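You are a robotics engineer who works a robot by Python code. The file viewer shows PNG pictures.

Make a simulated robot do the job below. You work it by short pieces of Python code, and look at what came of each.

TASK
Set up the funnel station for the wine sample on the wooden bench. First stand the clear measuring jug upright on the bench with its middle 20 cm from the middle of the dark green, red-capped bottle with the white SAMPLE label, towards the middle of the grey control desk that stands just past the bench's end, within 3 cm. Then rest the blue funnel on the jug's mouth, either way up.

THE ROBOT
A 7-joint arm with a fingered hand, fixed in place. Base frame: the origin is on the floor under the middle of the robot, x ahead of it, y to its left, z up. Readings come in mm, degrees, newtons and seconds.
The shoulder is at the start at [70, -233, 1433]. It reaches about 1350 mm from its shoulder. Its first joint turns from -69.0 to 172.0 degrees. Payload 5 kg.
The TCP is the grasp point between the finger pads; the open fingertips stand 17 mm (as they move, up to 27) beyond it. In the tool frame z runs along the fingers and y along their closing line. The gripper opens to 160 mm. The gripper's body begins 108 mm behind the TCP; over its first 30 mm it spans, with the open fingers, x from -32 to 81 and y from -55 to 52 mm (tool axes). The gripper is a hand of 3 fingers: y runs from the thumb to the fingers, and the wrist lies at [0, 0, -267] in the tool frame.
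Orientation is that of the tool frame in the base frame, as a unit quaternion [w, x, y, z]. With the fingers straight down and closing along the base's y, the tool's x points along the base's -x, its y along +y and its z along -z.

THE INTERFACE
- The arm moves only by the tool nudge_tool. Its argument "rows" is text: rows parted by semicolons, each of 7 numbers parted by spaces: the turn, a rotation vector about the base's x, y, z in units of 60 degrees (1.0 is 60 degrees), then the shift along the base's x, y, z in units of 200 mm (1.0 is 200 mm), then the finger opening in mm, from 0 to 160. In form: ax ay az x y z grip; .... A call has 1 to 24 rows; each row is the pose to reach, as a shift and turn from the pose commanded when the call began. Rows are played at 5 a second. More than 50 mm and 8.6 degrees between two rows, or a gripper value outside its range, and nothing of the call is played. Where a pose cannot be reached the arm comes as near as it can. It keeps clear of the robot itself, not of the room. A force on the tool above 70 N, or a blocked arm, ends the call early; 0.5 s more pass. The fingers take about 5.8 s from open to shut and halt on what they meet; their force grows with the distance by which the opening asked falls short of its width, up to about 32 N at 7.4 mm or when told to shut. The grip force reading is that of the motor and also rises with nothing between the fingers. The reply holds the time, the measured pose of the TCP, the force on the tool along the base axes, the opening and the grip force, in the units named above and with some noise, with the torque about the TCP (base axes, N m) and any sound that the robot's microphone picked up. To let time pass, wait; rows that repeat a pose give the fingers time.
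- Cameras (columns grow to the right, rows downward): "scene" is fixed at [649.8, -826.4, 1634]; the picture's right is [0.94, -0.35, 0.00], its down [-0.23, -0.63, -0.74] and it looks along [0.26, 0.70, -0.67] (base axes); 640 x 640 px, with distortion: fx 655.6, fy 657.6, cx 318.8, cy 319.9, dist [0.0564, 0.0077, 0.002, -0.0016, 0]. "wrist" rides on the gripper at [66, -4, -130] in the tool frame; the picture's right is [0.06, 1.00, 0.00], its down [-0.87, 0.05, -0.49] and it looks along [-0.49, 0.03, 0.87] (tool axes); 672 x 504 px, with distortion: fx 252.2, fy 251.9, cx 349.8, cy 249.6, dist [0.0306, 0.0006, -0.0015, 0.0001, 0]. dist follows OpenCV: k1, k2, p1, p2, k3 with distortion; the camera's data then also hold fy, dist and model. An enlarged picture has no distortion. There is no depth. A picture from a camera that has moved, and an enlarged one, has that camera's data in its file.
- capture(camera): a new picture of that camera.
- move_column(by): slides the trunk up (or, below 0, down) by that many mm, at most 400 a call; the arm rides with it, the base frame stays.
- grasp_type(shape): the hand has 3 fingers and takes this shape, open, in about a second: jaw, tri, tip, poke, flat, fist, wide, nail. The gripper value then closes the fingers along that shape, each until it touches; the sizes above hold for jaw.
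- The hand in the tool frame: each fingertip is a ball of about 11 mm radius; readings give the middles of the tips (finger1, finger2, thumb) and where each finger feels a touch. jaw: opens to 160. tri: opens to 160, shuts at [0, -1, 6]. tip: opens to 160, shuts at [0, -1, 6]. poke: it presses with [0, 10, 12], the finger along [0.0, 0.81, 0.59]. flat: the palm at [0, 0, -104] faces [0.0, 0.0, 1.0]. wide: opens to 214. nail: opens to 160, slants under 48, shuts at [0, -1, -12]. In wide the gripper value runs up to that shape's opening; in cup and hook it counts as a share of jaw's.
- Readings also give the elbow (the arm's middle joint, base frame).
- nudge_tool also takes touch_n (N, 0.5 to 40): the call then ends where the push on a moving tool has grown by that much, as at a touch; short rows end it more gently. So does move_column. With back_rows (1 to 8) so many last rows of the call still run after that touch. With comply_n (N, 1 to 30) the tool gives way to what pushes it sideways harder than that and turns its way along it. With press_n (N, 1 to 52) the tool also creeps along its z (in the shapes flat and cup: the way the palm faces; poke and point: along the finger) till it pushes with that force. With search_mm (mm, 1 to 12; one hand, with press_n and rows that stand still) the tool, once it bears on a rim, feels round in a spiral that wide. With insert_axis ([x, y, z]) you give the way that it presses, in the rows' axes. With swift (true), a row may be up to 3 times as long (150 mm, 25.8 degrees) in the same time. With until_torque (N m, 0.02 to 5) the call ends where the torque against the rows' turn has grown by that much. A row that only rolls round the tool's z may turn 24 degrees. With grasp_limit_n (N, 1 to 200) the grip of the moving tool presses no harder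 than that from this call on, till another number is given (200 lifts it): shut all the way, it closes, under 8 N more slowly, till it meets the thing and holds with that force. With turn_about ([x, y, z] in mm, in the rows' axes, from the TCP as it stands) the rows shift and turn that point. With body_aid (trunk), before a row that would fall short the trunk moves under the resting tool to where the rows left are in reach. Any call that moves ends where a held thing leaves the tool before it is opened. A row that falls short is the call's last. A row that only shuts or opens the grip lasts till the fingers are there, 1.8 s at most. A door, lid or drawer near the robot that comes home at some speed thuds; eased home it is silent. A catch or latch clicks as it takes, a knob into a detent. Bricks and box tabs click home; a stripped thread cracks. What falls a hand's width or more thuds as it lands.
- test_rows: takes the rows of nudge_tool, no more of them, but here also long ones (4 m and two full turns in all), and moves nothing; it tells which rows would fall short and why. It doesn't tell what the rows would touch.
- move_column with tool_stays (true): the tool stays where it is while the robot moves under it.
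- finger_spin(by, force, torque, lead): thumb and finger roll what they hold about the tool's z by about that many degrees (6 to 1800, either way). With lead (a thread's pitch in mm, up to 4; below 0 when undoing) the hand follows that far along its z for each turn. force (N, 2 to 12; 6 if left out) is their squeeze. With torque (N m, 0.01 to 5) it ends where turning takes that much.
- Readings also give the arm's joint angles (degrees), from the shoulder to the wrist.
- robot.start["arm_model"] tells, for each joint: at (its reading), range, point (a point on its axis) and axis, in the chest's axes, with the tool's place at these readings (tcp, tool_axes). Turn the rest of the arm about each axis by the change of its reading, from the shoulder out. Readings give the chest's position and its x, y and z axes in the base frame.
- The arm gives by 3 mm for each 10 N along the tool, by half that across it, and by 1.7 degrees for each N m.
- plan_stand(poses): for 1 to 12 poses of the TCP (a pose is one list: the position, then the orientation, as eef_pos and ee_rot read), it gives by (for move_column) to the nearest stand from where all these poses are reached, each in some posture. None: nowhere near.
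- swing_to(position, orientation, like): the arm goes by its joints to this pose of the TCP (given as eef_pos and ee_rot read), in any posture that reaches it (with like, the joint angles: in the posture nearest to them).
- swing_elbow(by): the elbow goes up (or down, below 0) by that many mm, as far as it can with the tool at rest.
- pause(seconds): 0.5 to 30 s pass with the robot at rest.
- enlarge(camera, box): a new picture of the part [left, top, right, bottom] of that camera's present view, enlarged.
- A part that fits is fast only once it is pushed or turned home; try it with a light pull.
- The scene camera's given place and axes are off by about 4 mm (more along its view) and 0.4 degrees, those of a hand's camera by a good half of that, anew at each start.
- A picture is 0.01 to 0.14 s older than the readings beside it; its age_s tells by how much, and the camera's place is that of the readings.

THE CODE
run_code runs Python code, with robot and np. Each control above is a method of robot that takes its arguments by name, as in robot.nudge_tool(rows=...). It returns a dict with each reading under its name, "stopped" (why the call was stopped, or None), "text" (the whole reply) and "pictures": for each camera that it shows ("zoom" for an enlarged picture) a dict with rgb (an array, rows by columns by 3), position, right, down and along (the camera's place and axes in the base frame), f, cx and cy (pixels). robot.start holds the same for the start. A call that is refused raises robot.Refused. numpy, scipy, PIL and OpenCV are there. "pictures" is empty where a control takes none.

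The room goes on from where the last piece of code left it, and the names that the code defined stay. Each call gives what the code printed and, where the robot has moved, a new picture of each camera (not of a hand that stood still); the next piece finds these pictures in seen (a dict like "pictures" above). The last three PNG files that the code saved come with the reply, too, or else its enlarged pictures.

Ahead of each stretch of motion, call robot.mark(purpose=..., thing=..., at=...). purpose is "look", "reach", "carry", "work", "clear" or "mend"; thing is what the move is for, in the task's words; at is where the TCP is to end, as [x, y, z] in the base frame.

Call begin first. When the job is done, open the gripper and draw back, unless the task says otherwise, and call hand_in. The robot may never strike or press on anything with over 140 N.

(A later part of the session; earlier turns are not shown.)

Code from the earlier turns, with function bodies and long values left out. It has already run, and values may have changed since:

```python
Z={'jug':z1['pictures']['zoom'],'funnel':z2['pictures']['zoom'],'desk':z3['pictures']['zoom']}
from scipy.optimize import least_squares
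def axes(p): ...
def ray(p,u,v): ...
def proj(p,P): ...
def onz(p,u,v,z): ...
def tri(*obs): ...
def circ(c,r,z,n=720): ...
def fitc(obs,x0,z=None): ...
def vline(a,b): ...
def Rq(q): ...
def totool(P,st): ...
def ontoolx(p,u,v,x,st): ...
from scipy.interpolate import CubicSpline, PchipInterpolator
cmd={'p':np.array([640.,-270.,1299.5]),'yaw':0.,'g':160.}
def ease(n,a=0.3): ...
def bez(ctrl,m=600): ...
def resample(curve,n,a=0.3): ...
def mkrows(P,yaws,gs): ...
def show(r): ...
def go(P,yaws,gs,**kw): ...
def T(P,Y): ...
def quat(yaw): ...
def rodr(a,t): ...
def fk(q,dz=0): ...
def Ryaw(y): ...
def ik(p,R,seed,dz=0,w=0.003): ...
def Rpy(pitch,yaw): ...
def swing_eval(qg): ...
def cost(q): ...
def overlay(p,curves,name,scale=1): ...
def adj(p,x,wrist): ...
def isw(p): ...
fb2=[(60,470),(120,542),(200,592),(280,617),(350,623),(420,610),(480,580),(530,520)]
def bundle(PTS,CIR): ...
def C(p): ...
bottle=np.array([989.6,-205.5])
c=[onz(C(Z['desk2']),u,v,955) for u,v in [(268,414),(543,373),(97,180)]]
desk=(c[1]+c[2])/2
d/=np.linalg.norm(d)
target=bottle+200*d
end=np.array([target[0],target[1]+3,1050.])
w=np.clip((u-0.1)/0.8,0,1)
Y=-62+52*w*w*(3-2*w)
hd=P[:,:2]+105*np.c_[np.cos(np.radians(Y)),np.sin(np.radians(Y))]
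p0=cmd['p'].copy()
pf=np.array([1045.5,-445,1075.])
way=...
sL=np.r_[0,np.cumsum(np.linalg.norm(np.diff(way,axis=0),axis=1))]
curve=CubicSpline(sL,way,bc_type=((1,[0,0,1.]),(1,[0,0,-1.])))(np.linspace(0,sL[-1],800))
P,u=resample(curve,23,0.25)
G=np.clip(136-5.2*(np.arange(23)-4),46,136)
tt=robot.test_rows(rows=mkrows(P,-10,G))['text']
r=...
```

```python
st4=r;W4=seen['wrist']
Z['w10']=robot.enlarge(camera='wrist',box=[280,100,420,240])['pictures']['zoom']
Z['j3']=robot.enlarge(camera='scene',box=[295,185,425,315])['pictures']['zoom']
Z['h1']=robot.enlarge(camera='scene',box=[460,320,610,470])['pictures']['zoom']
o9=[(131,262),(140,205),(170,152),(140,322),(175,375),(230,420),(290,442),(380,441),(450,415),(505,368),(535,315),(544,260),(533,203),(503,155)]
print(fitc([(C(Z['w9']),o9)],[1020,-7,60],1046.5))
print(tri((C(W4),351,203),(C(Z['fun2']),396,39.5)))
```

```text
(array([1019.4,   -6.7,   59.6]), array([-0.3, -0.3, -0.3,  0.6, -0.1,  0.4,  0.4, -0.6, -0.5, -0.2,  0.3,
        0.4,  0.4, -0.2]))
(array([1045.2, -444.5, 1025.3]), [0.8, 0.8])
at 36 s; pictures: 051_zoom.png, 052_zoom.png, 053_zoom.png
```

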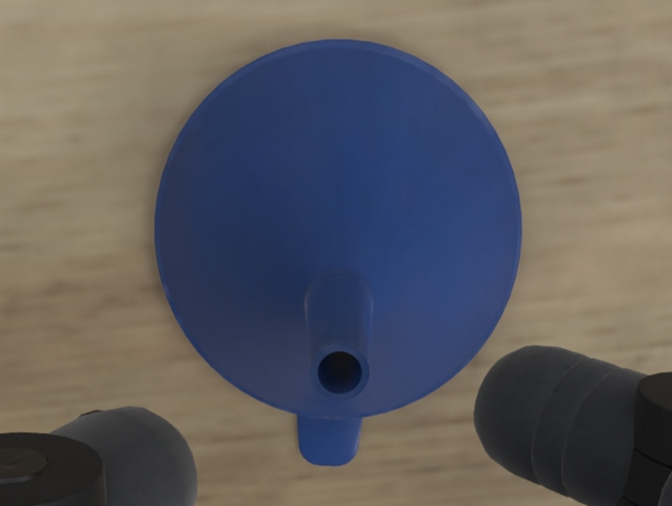

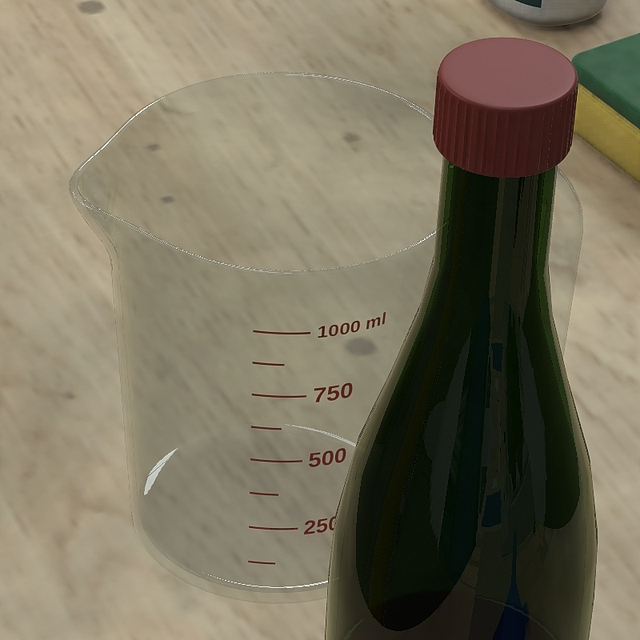

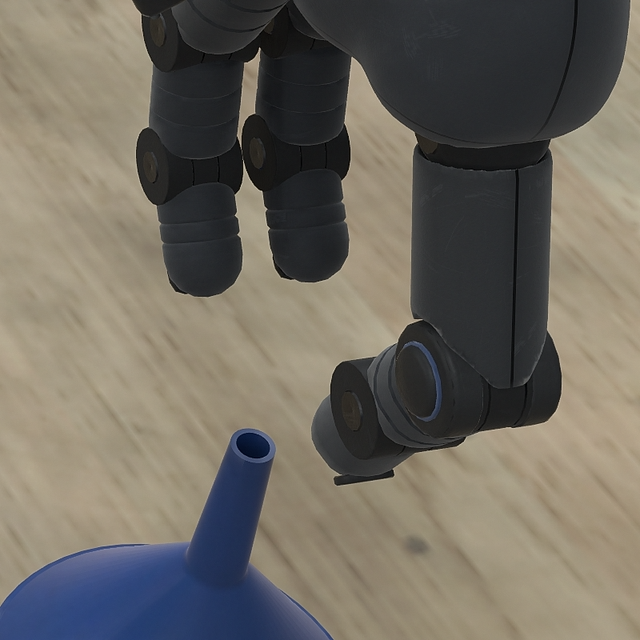

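```python
f10=[(154,230),(175,143),(240,68),(340,39),(430,63),(497,135),(522,228),(500,318),(440,386),(380,413),(290,412),(220,374),(172,310)]
print(fitc([(C(Z['w10']),f10)],[1045,-445,58],907), onz(C(Z['w10']),340,372,1026))
jr3=[(160,97),(210,78),(280,71),(350,82),(405,103),(440,232),(400,255),(350,268),(290,273),(230,268),(180,252)]
print('jug scene',fitc([(C(Z['j3']),jr3)],[1020,-7,60],1046.5))
gf=np.array([1044.8,-446.8,994.])
cmd['p']=np.array(st4['eef_pos'])+[-0.7,0,0]
robot.mark(purpose='reach',thing='blue funnel',at=gf.tolist())
P,u=resample(bez([cmd['p'],[gf[0],gf[1],1050],gf]),6)
r=go(P,-10,46-14*u)
```

```text
(array([1044.3, -444.4,   57.6]), array([ 0.1, -0.2,  0. , -0.1,  0.3, -0.2,  0.1,  0. , -0.1, -0.1,  0.1,
       -0. ,  0. ])) [1044.634 -444.156 1026.   ]
jug scene (array([1019.4,   -6.2,   59.6]), array([-0.2,  0.9,  0.9, -0.8, -1.2,  0.9,  0.7, -0.2, -0.4,  0. , -0.6]))
time_s: 38.5
eef_pos: [1042.8, -446.6, 995.4]
ee_rot: [-0.001, 0.087, 0.996, 0.001]
contact_force: [0.0, -0.1, 0.2]
torque: [0.02, -0.01, -0.04]
opening: 30.4
finger_force: 0.0
shape: jaw
fingertips: [[14.7, 26.7, 7.4], [-15.0, 25.8, 6.9], [0.3, -28.3, 5.1]]
joint angles: [95.8, 21.0, -134.3, 36.8, -65.9, 36.1, 31.7]
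elbow: [604.5, -410.2, 1463.1]
joints allow a turn about the tool's z of: [160.0, -210.0]
trunk travel left (down, up): [-824.0, 116.0]
chest position: [8.3, -5.4, 1433.0]
chest axes: [[1.0, 0.0, -0.0061], [0.0, 1.0, 0.004], [0.0061, -0.004, 1.0]]
at 39 s; pictures: scene, wrist
```

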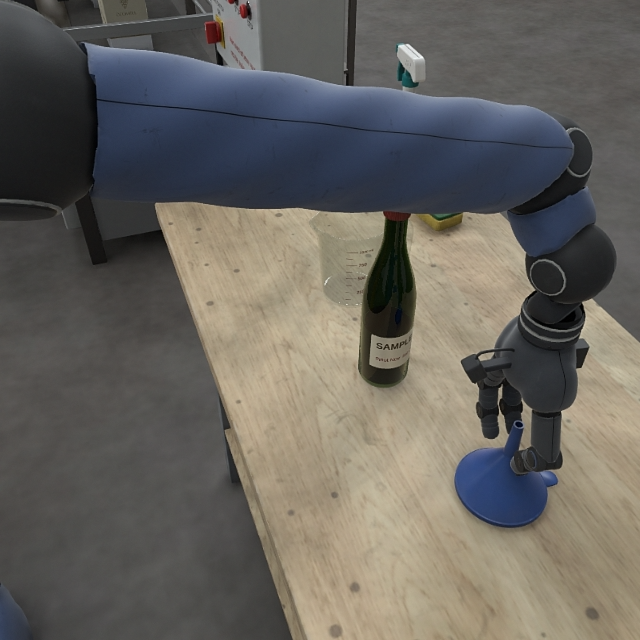

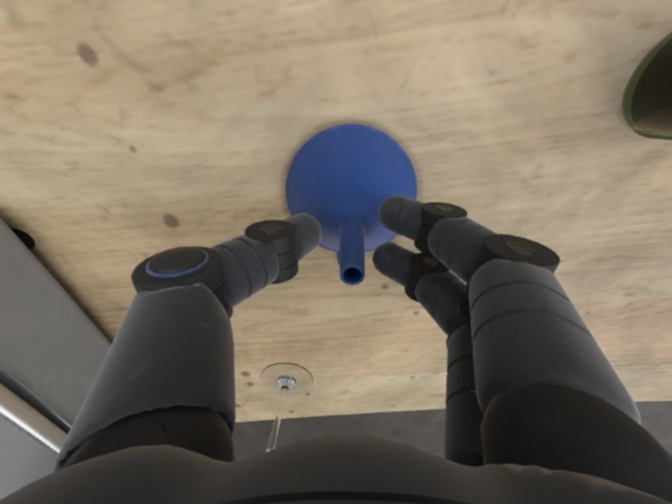

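```python
print(totool(onz(C(seen['wrist']),351.5,274,1026),r))
W5=seen['wrist'];st5=r
robot.mark(purpose='reach',thing='blue funnel',at=gf.tolist())
r=go([cmd['p']]*2,-10,0,grasp_limit_n=6)
Z['w11']=robot.enlarge(camera='wrist',box=[255,115,445,300])['pictures']['zoom']
Z['h2']=robot.enlarge(camera='scene',box=[435,390,585,540])['pictures']['zoom']
```

```text
[ -2.074   2.354 -30.6  ]
time_s: 40.2
eef_pos: [1042.8, -446.5, 995.6]
ee_rot: [-0.001, 0.087, 0.996, 0.001]
contact_force: [0.2, -0.1, -0.6]
mean force: [-0.08, -0.15, 0.07]
torque: [0.02, -0.03, 0.03]
opening: 3.5
finger_force: 6.0
shape: jaw
fingertips: [[14.9, 7.8, 5.0], [-16.0, 14.1, 7.0], [-0.1, -14.2, 4.8]]
touch: [[6.1, 5.1, 5.4], [-8.8, 9.2, 7.0], [-3.3, -4.8, 4.7]]
joint angles: [95.8, 21.0, -134.3, 36.8, -65.9, 36.1, 31.7]
elbow: [604.5, -410.2, 1463.1]
joints allow a turn about the tool's z of: [160.0, -210.0]
trunk travel left (down, up): [-824.0, 116.0]
chest position: [8.2, -5.3, 1433.0]
chest axes: [[1.0, 0.0, -0.006], [0.0, 1.0, 0.0039], [0.006, -0.0039, 1.0]]
at 40 s; pictures: scene, wrist, 057_zoom.png, 058_zoom.png
```

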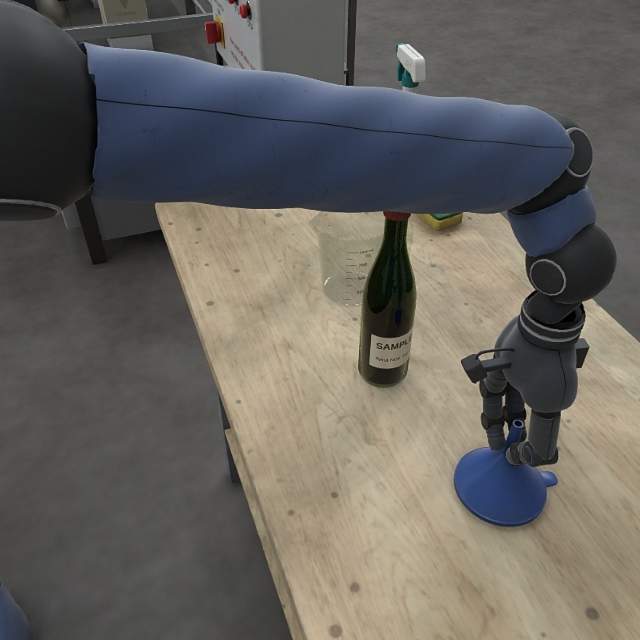

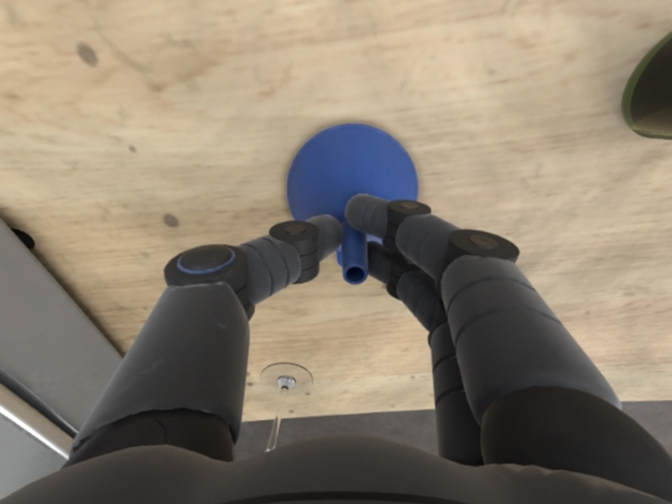

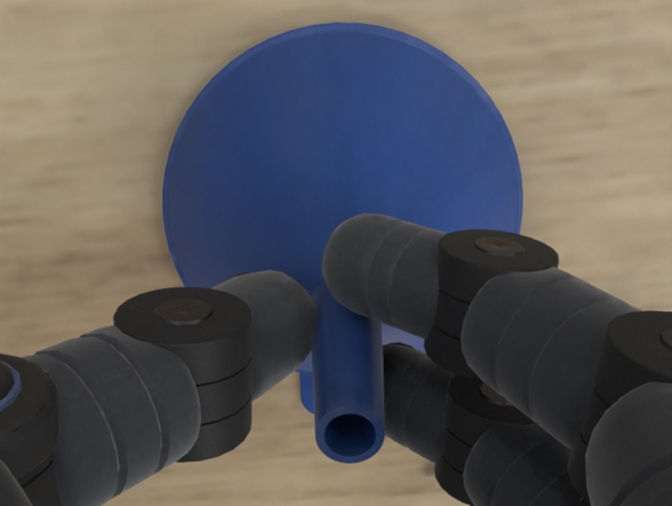

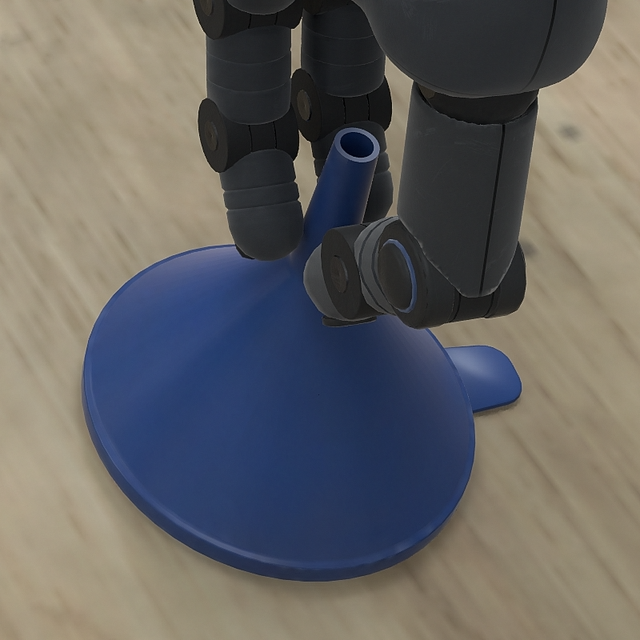

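```python
cmd['p']=np.array([1043.5,-446.6,995.])
end=np.array([1011.,-8.6,1155.])
way=np.array([cmd['p'],[1036,-444,1045],[975,-405,1130],[868,-295,1178],[850,-170,1190],[915,-50,1190],[995,-12,1178],end])
sL=np.r_[0,np.cumsum(np.linalg.norm(np.diff(way,axis=0),axis=1))]
curve=CubicSpline(sL,way,bc_type=((1,[0,0,1.]),(1,[0.3,0,-0.95])))(np.linspace(0,sL[-1],800))
P,u=resample(curve,24)
print('step',np.linalg.norm(np.diff(P,axis=0),axis=1).max(),'axis',np.linalg.norm(P[:,:2]-bottle,axis=1).min())
tt=robot.test_rows(rows=mkrows(P,-10,0))['text'];print(tt)
if tt.startswith('every') and np.linalg.norm(P[:,:2]-bottle,axis=1).min()>135:
    robot.mark(purpose='carry',thing='blue funnel',at=[end[0],end[1],1141.])
    r=go(P,-10,0);st6=r
    Z['w12']=robot.enlarge(camera='wrist',box=[255,90,445,290])['pictures']['zoom']
    Z['j4']=robot.enlarge(camera='scene',box=[295,140,415,260])['pictures']['zoom']
```

```text
step 38.20964445742336 axis 142.4161255134571
every row is in reach
fingertips at the last pose, as now bent (base frame): [[996.0, 3.0, 1150.0], [1027.0, 5.0, 1148.0], [1007.0, -22.0, 1150.0]]
time_s: 46.2
eef_pos: [1007.9, -7.7, 1155.6]
ee_rot: [-0.002, 0.087, 0.996, 0.001]
contact_force: [-0.2, 0.0, -0.1]
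torque: [-0.02, -0.01, -0.01]
opening: 3.5
finger_force: 5.3
shape: jaw
fingertips: [[14.9, 7.8, 5.0], [-16.0, 14.1, 7.0], [-0.1, -14.2, 4.8]]
touch: [[5.3, 4.4, 5.3], [-8.4, 9.1, 7.0], [-3.1, -4.6, 6.2]]
joint angles: [108.4, 0.0, -128.9, 50.3, -70.6, 38.4, 60.7]
elbow: [611.2, -204.2, 1588.0]
joints allow a turn about the tool's z of: [120.0, -250.0]
trunk travel left (down, up): [-824.0, 116.0]
chest position: [9.4, -2.0, 1433.0]
chest axes: [[1.0, -0.0001, -0.0061], [0.0001, 1.0, 0.0015], [0.0061, -0.0015, 1.0]]
at 46 s; pictures: scene, wrist, 062_zoom.png, 063_zoom.png
```

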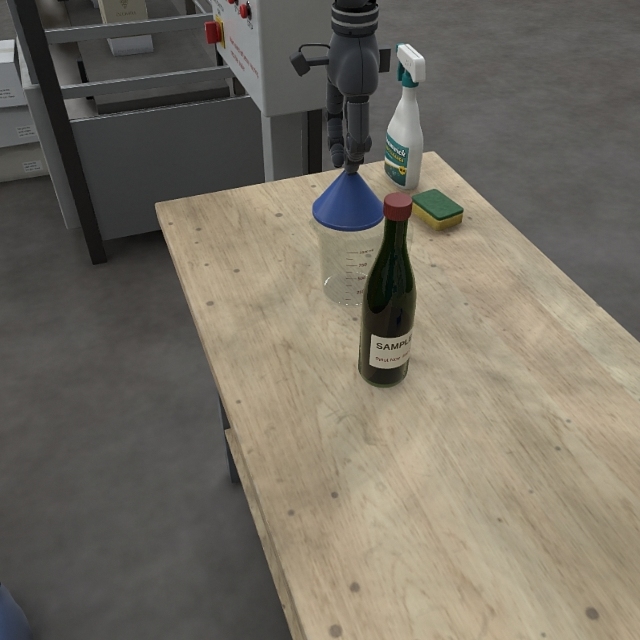

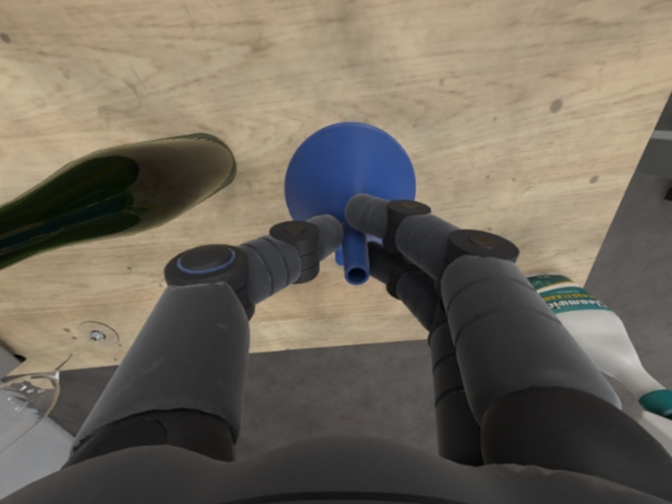

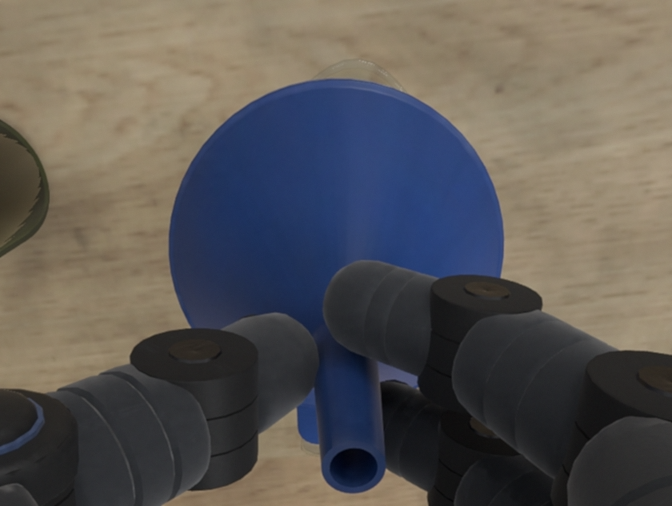

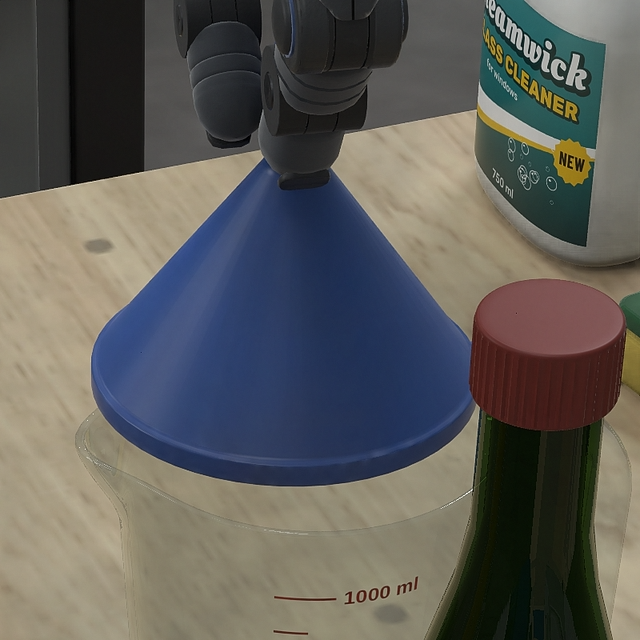

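```python
def funnel_fit(circs,tips,x0):
    # circs: (pic, pts, height above the mouth, radius)
    def f(x):
        n=np.array([x[3]/100,x[4]/100,1.]);n/=np.linalg.norm(n);out=[]
        for p,pts,h,rad in circs:
            c=x[:3]+h*n
            for u,v in pts:
                o,rr=ray(C(p),u,v);Q=o+rr*((c-o)@n)/(rr@n);out.append(np.linalg.norm(Q-c)-rad)
        for p,u,v in tips:
            o,rr=ray(C(p),u,v);out+=list(np.cross(rr,x[:3]+124.5*n-o))
        return out
    r=least_squares(f,x0);return r.x.round(1),np.round(r.fun,1)
f12=[(169,245),(185,175),(230,117),(280,89),(340,79),(400,91),(455,128),(492,185),(504,245),(180,305)]
s4=[(95,403),(130,440),(180,467),(240,483),(300,486),(360,478),(420,459),(462,428)]
s4t=[(92,355),(105,326)]
print(funnel_fit([(Z['w12'],f12,6,57.6),(Z['j4'],s4,0,57.6),(Z['j4'],s4t,6,57.6)],[(Z['w12'],353,466)],[1010,-6,1061,0,0]))
print('jug',fitc([(C(Z['j4']),[(180,508),(240,526),(300,533),(360,530),(420,516),(465,494)]),(C(Z['j3']),jr3[:5])],[1020,-7,60],1046.5))
print('spout',onz(C(Z['w12']),357,59,1046.5),onz(C(Z['w9']),357,15,1046.5),onz(C(Z['j4']),76,441,1046.5),onz(C(Z['j3']),70,187,1046.5))
print('on bench',funnel_fit([(Z['w10'],f10,6,57.6),(Z['fun2'],fb2,0,57.6)],[(Z['w10'],340,372),(Z['fun2'],396,39.5)],[1045,-445,901,0,0]))
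```

```text
(array([1010.8,   -7.3, 1063.5,    1. ,    2.3]), array([-0.3, -0.1,  0.2,  0.3,  0.3,  0.2, -0.2, -0.4, -0.2, -0.4,  0.1,
       -0.8, -0.2,  0.6,  0.3, -0.4, -0.1, -0.1, -0.3, -0.2, -0. ,  0. ,
       -0. ]))
jug (array([1018.6,   -5.6,   59.3]), array([ 0.6, -0.2, -0.4, -0.3,  0.1,  0.6, -0.8,  0.5,  0.9, -0.4, -0.5]))
spout [ 949.222    6.305 1046.5  ] [ 948.808    6.509 1046.5  ] [ 950.316    8.175 1046.5  ] [ 950.284    8.204 1046.5  ]
on bench (array([1044.6, -444.5,  901.1,    0.8,   -0. ]), array([-0. , -0.2,  0.3,  0.3,  0.6,  0. ,  0.2,  0. , -0.2, -0.3, -0.2,
       -0.3, -0.2, -1.2, -0.4, -0.3, -0.1,  0.2,  0.2,  0.6,  0.8, -0.3,
       -0.8, -0.1,  0.2,  0.1,  0.2]))
at 46 s; pictures: none, as the robot has not moved
```

```python
cmd['p']=np.array([1008.3,-7.8,1155.6])
robot.mark(purpose='carry',thing='blue funnel',at=[1010.5,-6.6,1140.])
r=go([[1009.5,-7.2,1151.5],[1010.4,-6.6,1147.5],[1010.5,-6.6,1144.5],[1010.5,-6.6,1142.5],[1010.5,-6.6,1141.2],[1010.5,-6.6,1140.2],[1010.5,-6.6,1139.3],[1010.5,-6.6,1138.5]],-10,0,touch_n=1.5);st7=r
Z['w13']=robot.enlarge(camera='wrist',box=[255,90,445,290])['pictures']['zoom']
Z['j5']=robot.enlarge(camera='scene',box=[298,150,408,260])['pictures']['zoom']
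```

```text
time_s: 48.2
eef_pos: [1011.1, -6.1, 1139.5]
ee_rot: [-0.001, 0.087, 0.996, 0.001]
contact_force: [-1.2, 0.3, -0.6]
torque: [0.0, -0.04, 0.01]
opening: 3.5
finger_force: 5.9
shape: jaw
fingertips: [[14.6, 6.8, 5.2], [-16.0, 14.1, 7.0], [-0.1, -14.2, 4.8]]
touch: [[5.3, 5.3, 5.3], [-8.9, 9.1, 7.6], [-3.2, -4.8, 4.8]]
joint angles: [107.2, -0.3, -128.9, 49.4, -70.1, 37.8, 60.7]
elbow: [612.7, -200.1, 1578.1]
joints allow a turn about the tool's z of: [120.0, -250.0]
trunk travel left (down, up): [-824.0, 116.0]
chest position: [9.3, -2.2, 1433.0]
chest axes: [[1.0, 0.0, -0.006], [0.0, 1.0, 0.0016], [0.006, -0.0016, 1.0]]
stopped in row 8: the force on the tool changed by as much as was asked; the commanded pose now lies on the row's line, as far along as the tool got
at 48 s; pictures: scene, wrist, 066_zoom.png, 067_zoom.png
```

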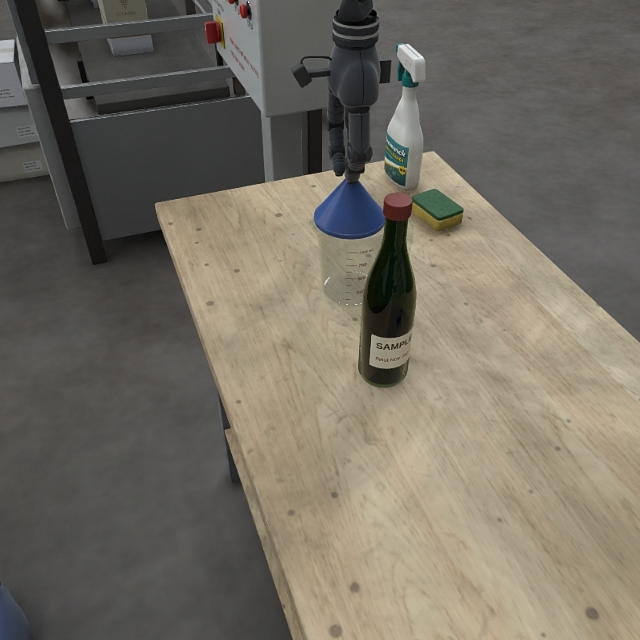

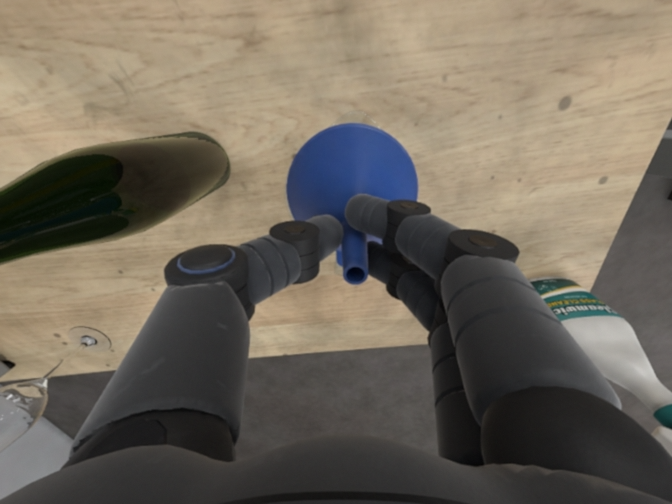

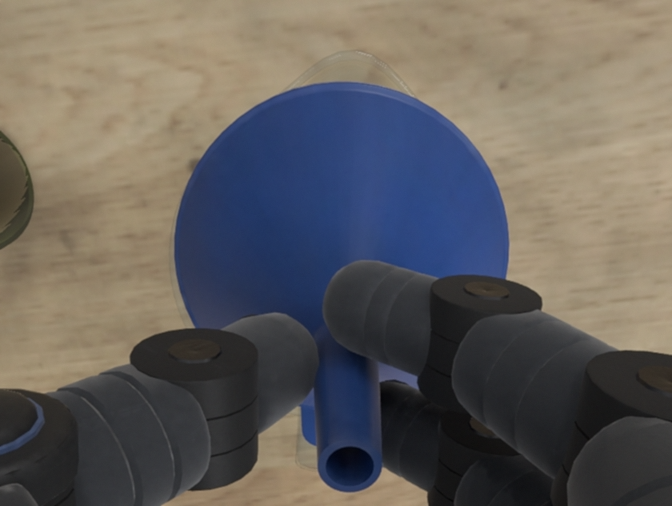

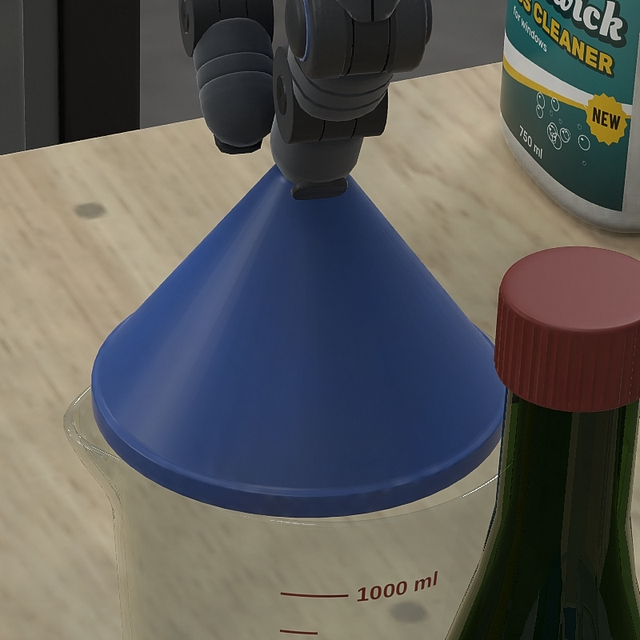

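```python
f13=[(174,248),(190,178),(235,120),(285,92),(345,82),(405,94),(460,131),(497,188),(509,248),(185,308)]
s5=[(96,420),(130,462),(185,494),(245,512),(310,518),(380,510),(440,489),(490,450)]
print(funnel_fit([(Z['w13'],f13,6,57.6),(Z['j5'],s5,0,57.6)],[(Z['w13'],350,465)],[1010,-6,1047,0,0])[0])
robot.mark(purpose='clear',thing='blue funnel',at=cmd['p'].tolist())
r=go([cmd['p']],-10,26)
Z['w14']=robot.enlarge(camera='wrist',box=[255,90,445,290])['pictures']['zoom']
Z['j6']=robot.enlarge(camera='scene',box=[298,150,408,260])['pictures']['zoom']
```

```text
[1015.2   -4.1 1047.6   -0.2    0.4]
time_s: 49.5
eef_pos: [1011.1, -6.1, 1139.5]
ee_rot: [-0.001, 0.087, 0.996, 0.001]
contact_force: [0.2, 0.7, -0.3]
mean force: [0.13, -0.04, 0.07]
torque: [-0.03, 0.02, 0.0]
opening: 25.4
finger_force: 0.0
shape: jaw
fingertips: [[15.2, 22.9, 6.1], [-15.4, 24.7, 7.3], [0.6, -24.2, 5.7]]
joint angles: [107.2, -0.3, -129.0, 49.4, -70.1, 37.8, 60.6]
elbow: [612.7, -200.1, 1578.1]
joints allow a turn about the tool's z of: [120.0, -250.0]
trunk travel left (down, up): [-824.0, 116.0]
chest position: [9.3, -2.3, 1433.0]
chest axes: [[1.0, 0.0, -0.006], [0.0, 1.0, 0.0016], [0.006, -0.0016, 1.0]]
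at 49 s; pictures: scene, wrist, 070_zoom.png, 071_zoom.png
```

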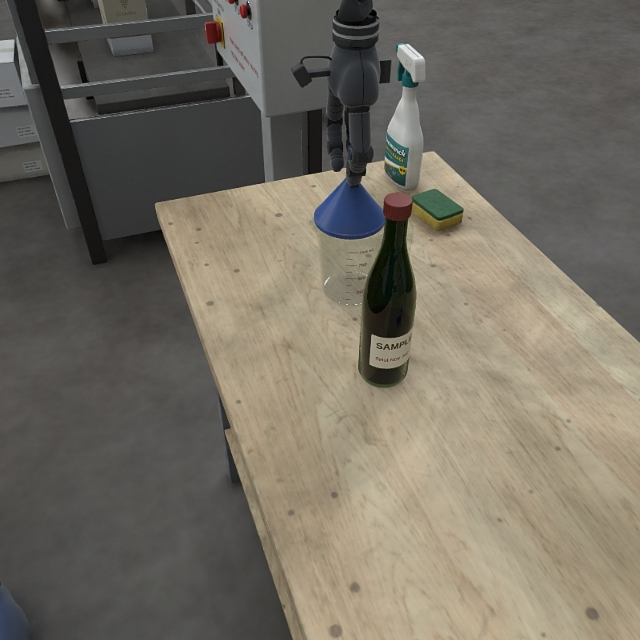

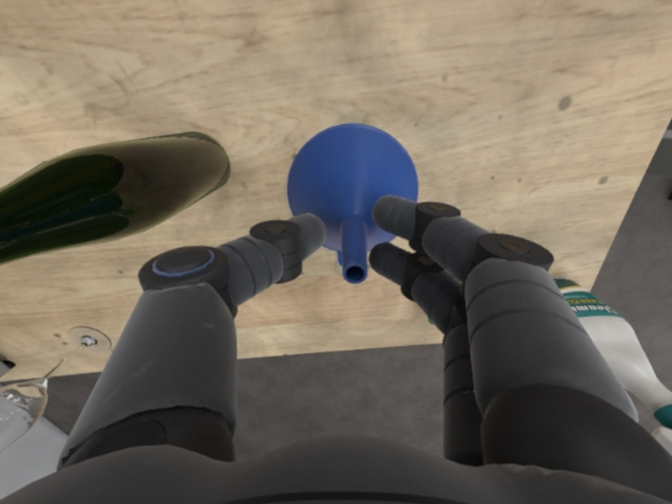

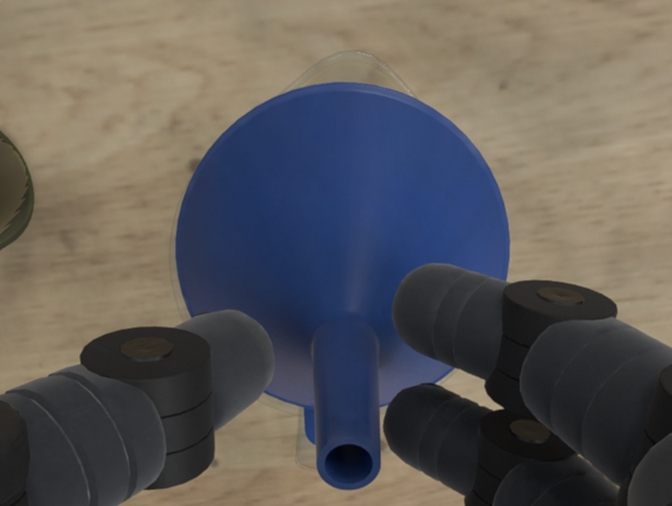

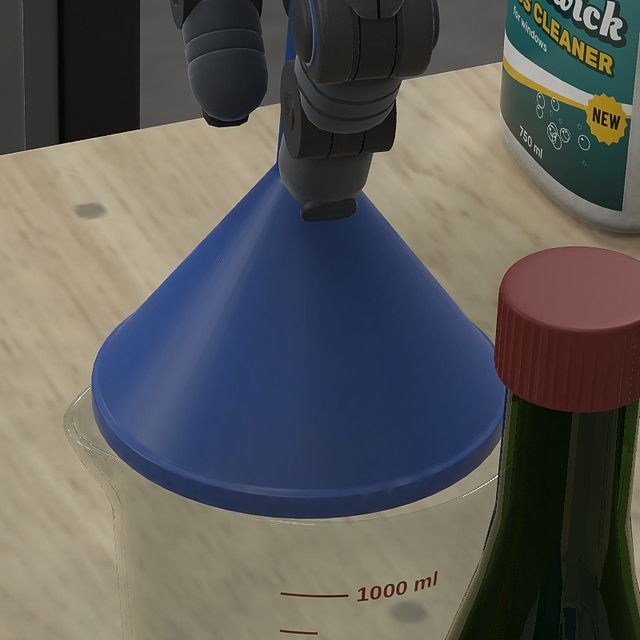

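```python
e=np.array([880.,-10,1310])
robot.mark(purpose='clear',thing='blue funnel',at=e.tolist())
P,u=resample(bez([cmd['p'],cmd['p']+[0,0,110],cmd['p']+[-10,0,160],e]),12)
G=26+5.3*np.arange(1,13)
tt=robot.test_rows(rows=mkrows(P,-10,G))['text'];print(tt)
if tt.startswith('every'):
    r=go(P,-10,G)
    Z['j7']=robot.enlarge(camera='scene',box=[270,140,440,310])['pictures']['zoom']
    Z['w15']=robot.enlarge(camera='wrist',box=[540,130,672,340])['pictures']['zoom']
```

```text
every row is in reach
fingertips at the last pose, as now bent (base frame): [[870.0, 16.0, 1305.0], [899.0, 11.0, 1304.0], [876.0, -34.0, 1306.0]]
time_s: 52.3
eef_pos: [881.7, -10.0, 1312.0]
ee_rot: [-0.001, 0.087, 0.996, 0.001]
contact_force: [-0.1, -0.6, -0.2]
torque: [0.0, 0.01, 0.01]
opening: 88.3
finger_force: 0.1
shape: jaw
fingertips: [[15.0, 54.3, 6.5], [-15.2, 54.4, 6.4], [0.2, -56.2, 4.7]]
joint angles: [123.4, 10.0, -120.8, 76.6, -74.5, 37.1, 72.8]
elbow: [547.1, -301.3, 1724.7]
joints allow a turn about the tool's z of: [100.0, -260.0]
trunk travel left (down, up): [-824.0, 116.0]
chest position: [8.4, -3.1, 1432.3]
chest axes: [[1.0, 0.0, -0.0053], [0.0, 1.0, 0.0021], [0.0053, -0.0021, 1.0]]
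at 52 s; pictures: scene, wrist, 075_zoom.png, 076_zoom.png
```

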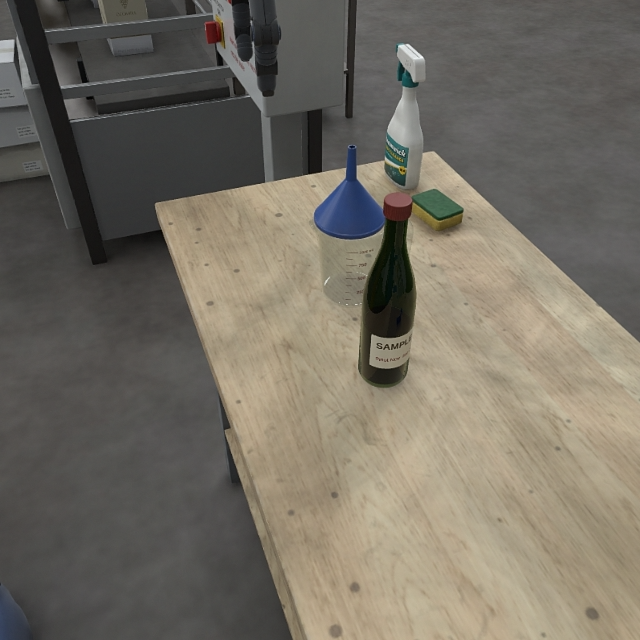

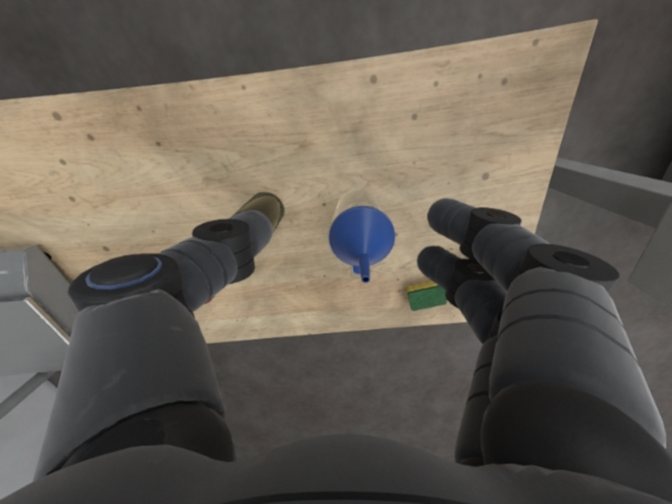

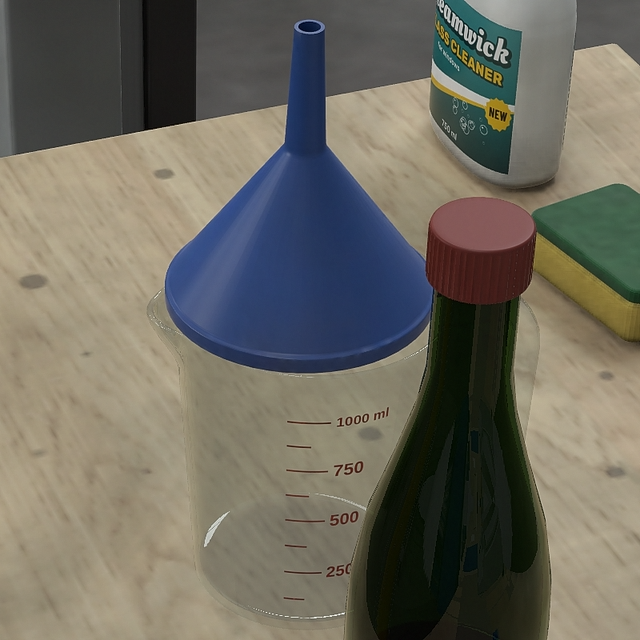

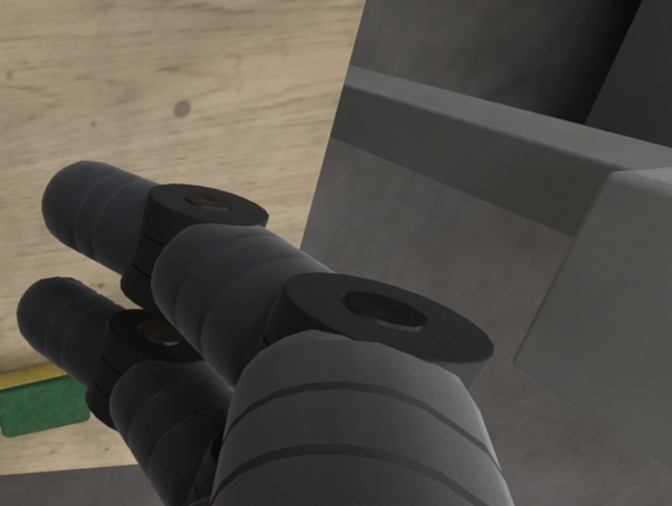

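```python
a=tri((C(Z['desk2']),270,412),(C(Z['w15']),612,172));b=tri((C(Z['desk2']),541,371),(C(Z['w15']),514,362));print(a,b)
far=onz(C(Z['desk2']),97,180,(a[0][2]+b[0][2])/2);desk=(b[0]+far)/2
d=desk[:2]-bottle;d/=np.linalg.norm(d);tg=bottle+200*d
tip=tri((C(Z['j7']),310,27),(C(seen['wrist']),365.5,279));print('funnel tip',tip)
pts=np.array([onz(C(Z['j7']),u,v,1046.5)[:2] for u,v in [(305,375),(345,373),(385,364),(420,349)]])
print('spout now',onz(C(Z['j7']),147,310,1046.5),'rim radii',np.linalg.norm(pts-[1019.4,-6.5],axis=1))
jug=np.array([1019.4,-6.5]);print('desk',desk,'target',tg,'dist',np.linalg.norm(jug-bottle),'err',np.linalg.norm(jug-tg))
print('cap',onz(C(Z['j7']),483,223,1202))
```

```text
(array([1054.7,  595.3,  953.2]), [0.6, 0.6]) (array([1248.8,  596.2,  951.2]), [0.2, 0.2])
funnel tip (array([1014.3,   -4.7, 1171.8]), [0.5, 0.5])
spout now [ 950.405    9.363 1046.5  ] rim radii [57.506 57.028 56.927 58.094]
desk [1150.521  823.845  951.7  ] target [1020.492   -7.9  ] dist 201.21888579355564 err 1.7753150219439215
cap [ 991.019 -203.872 1202.   ]
at 52 s; pictures: none, as the robot has not moved
```

Request:
hand_in()

```text
Handed in.
```

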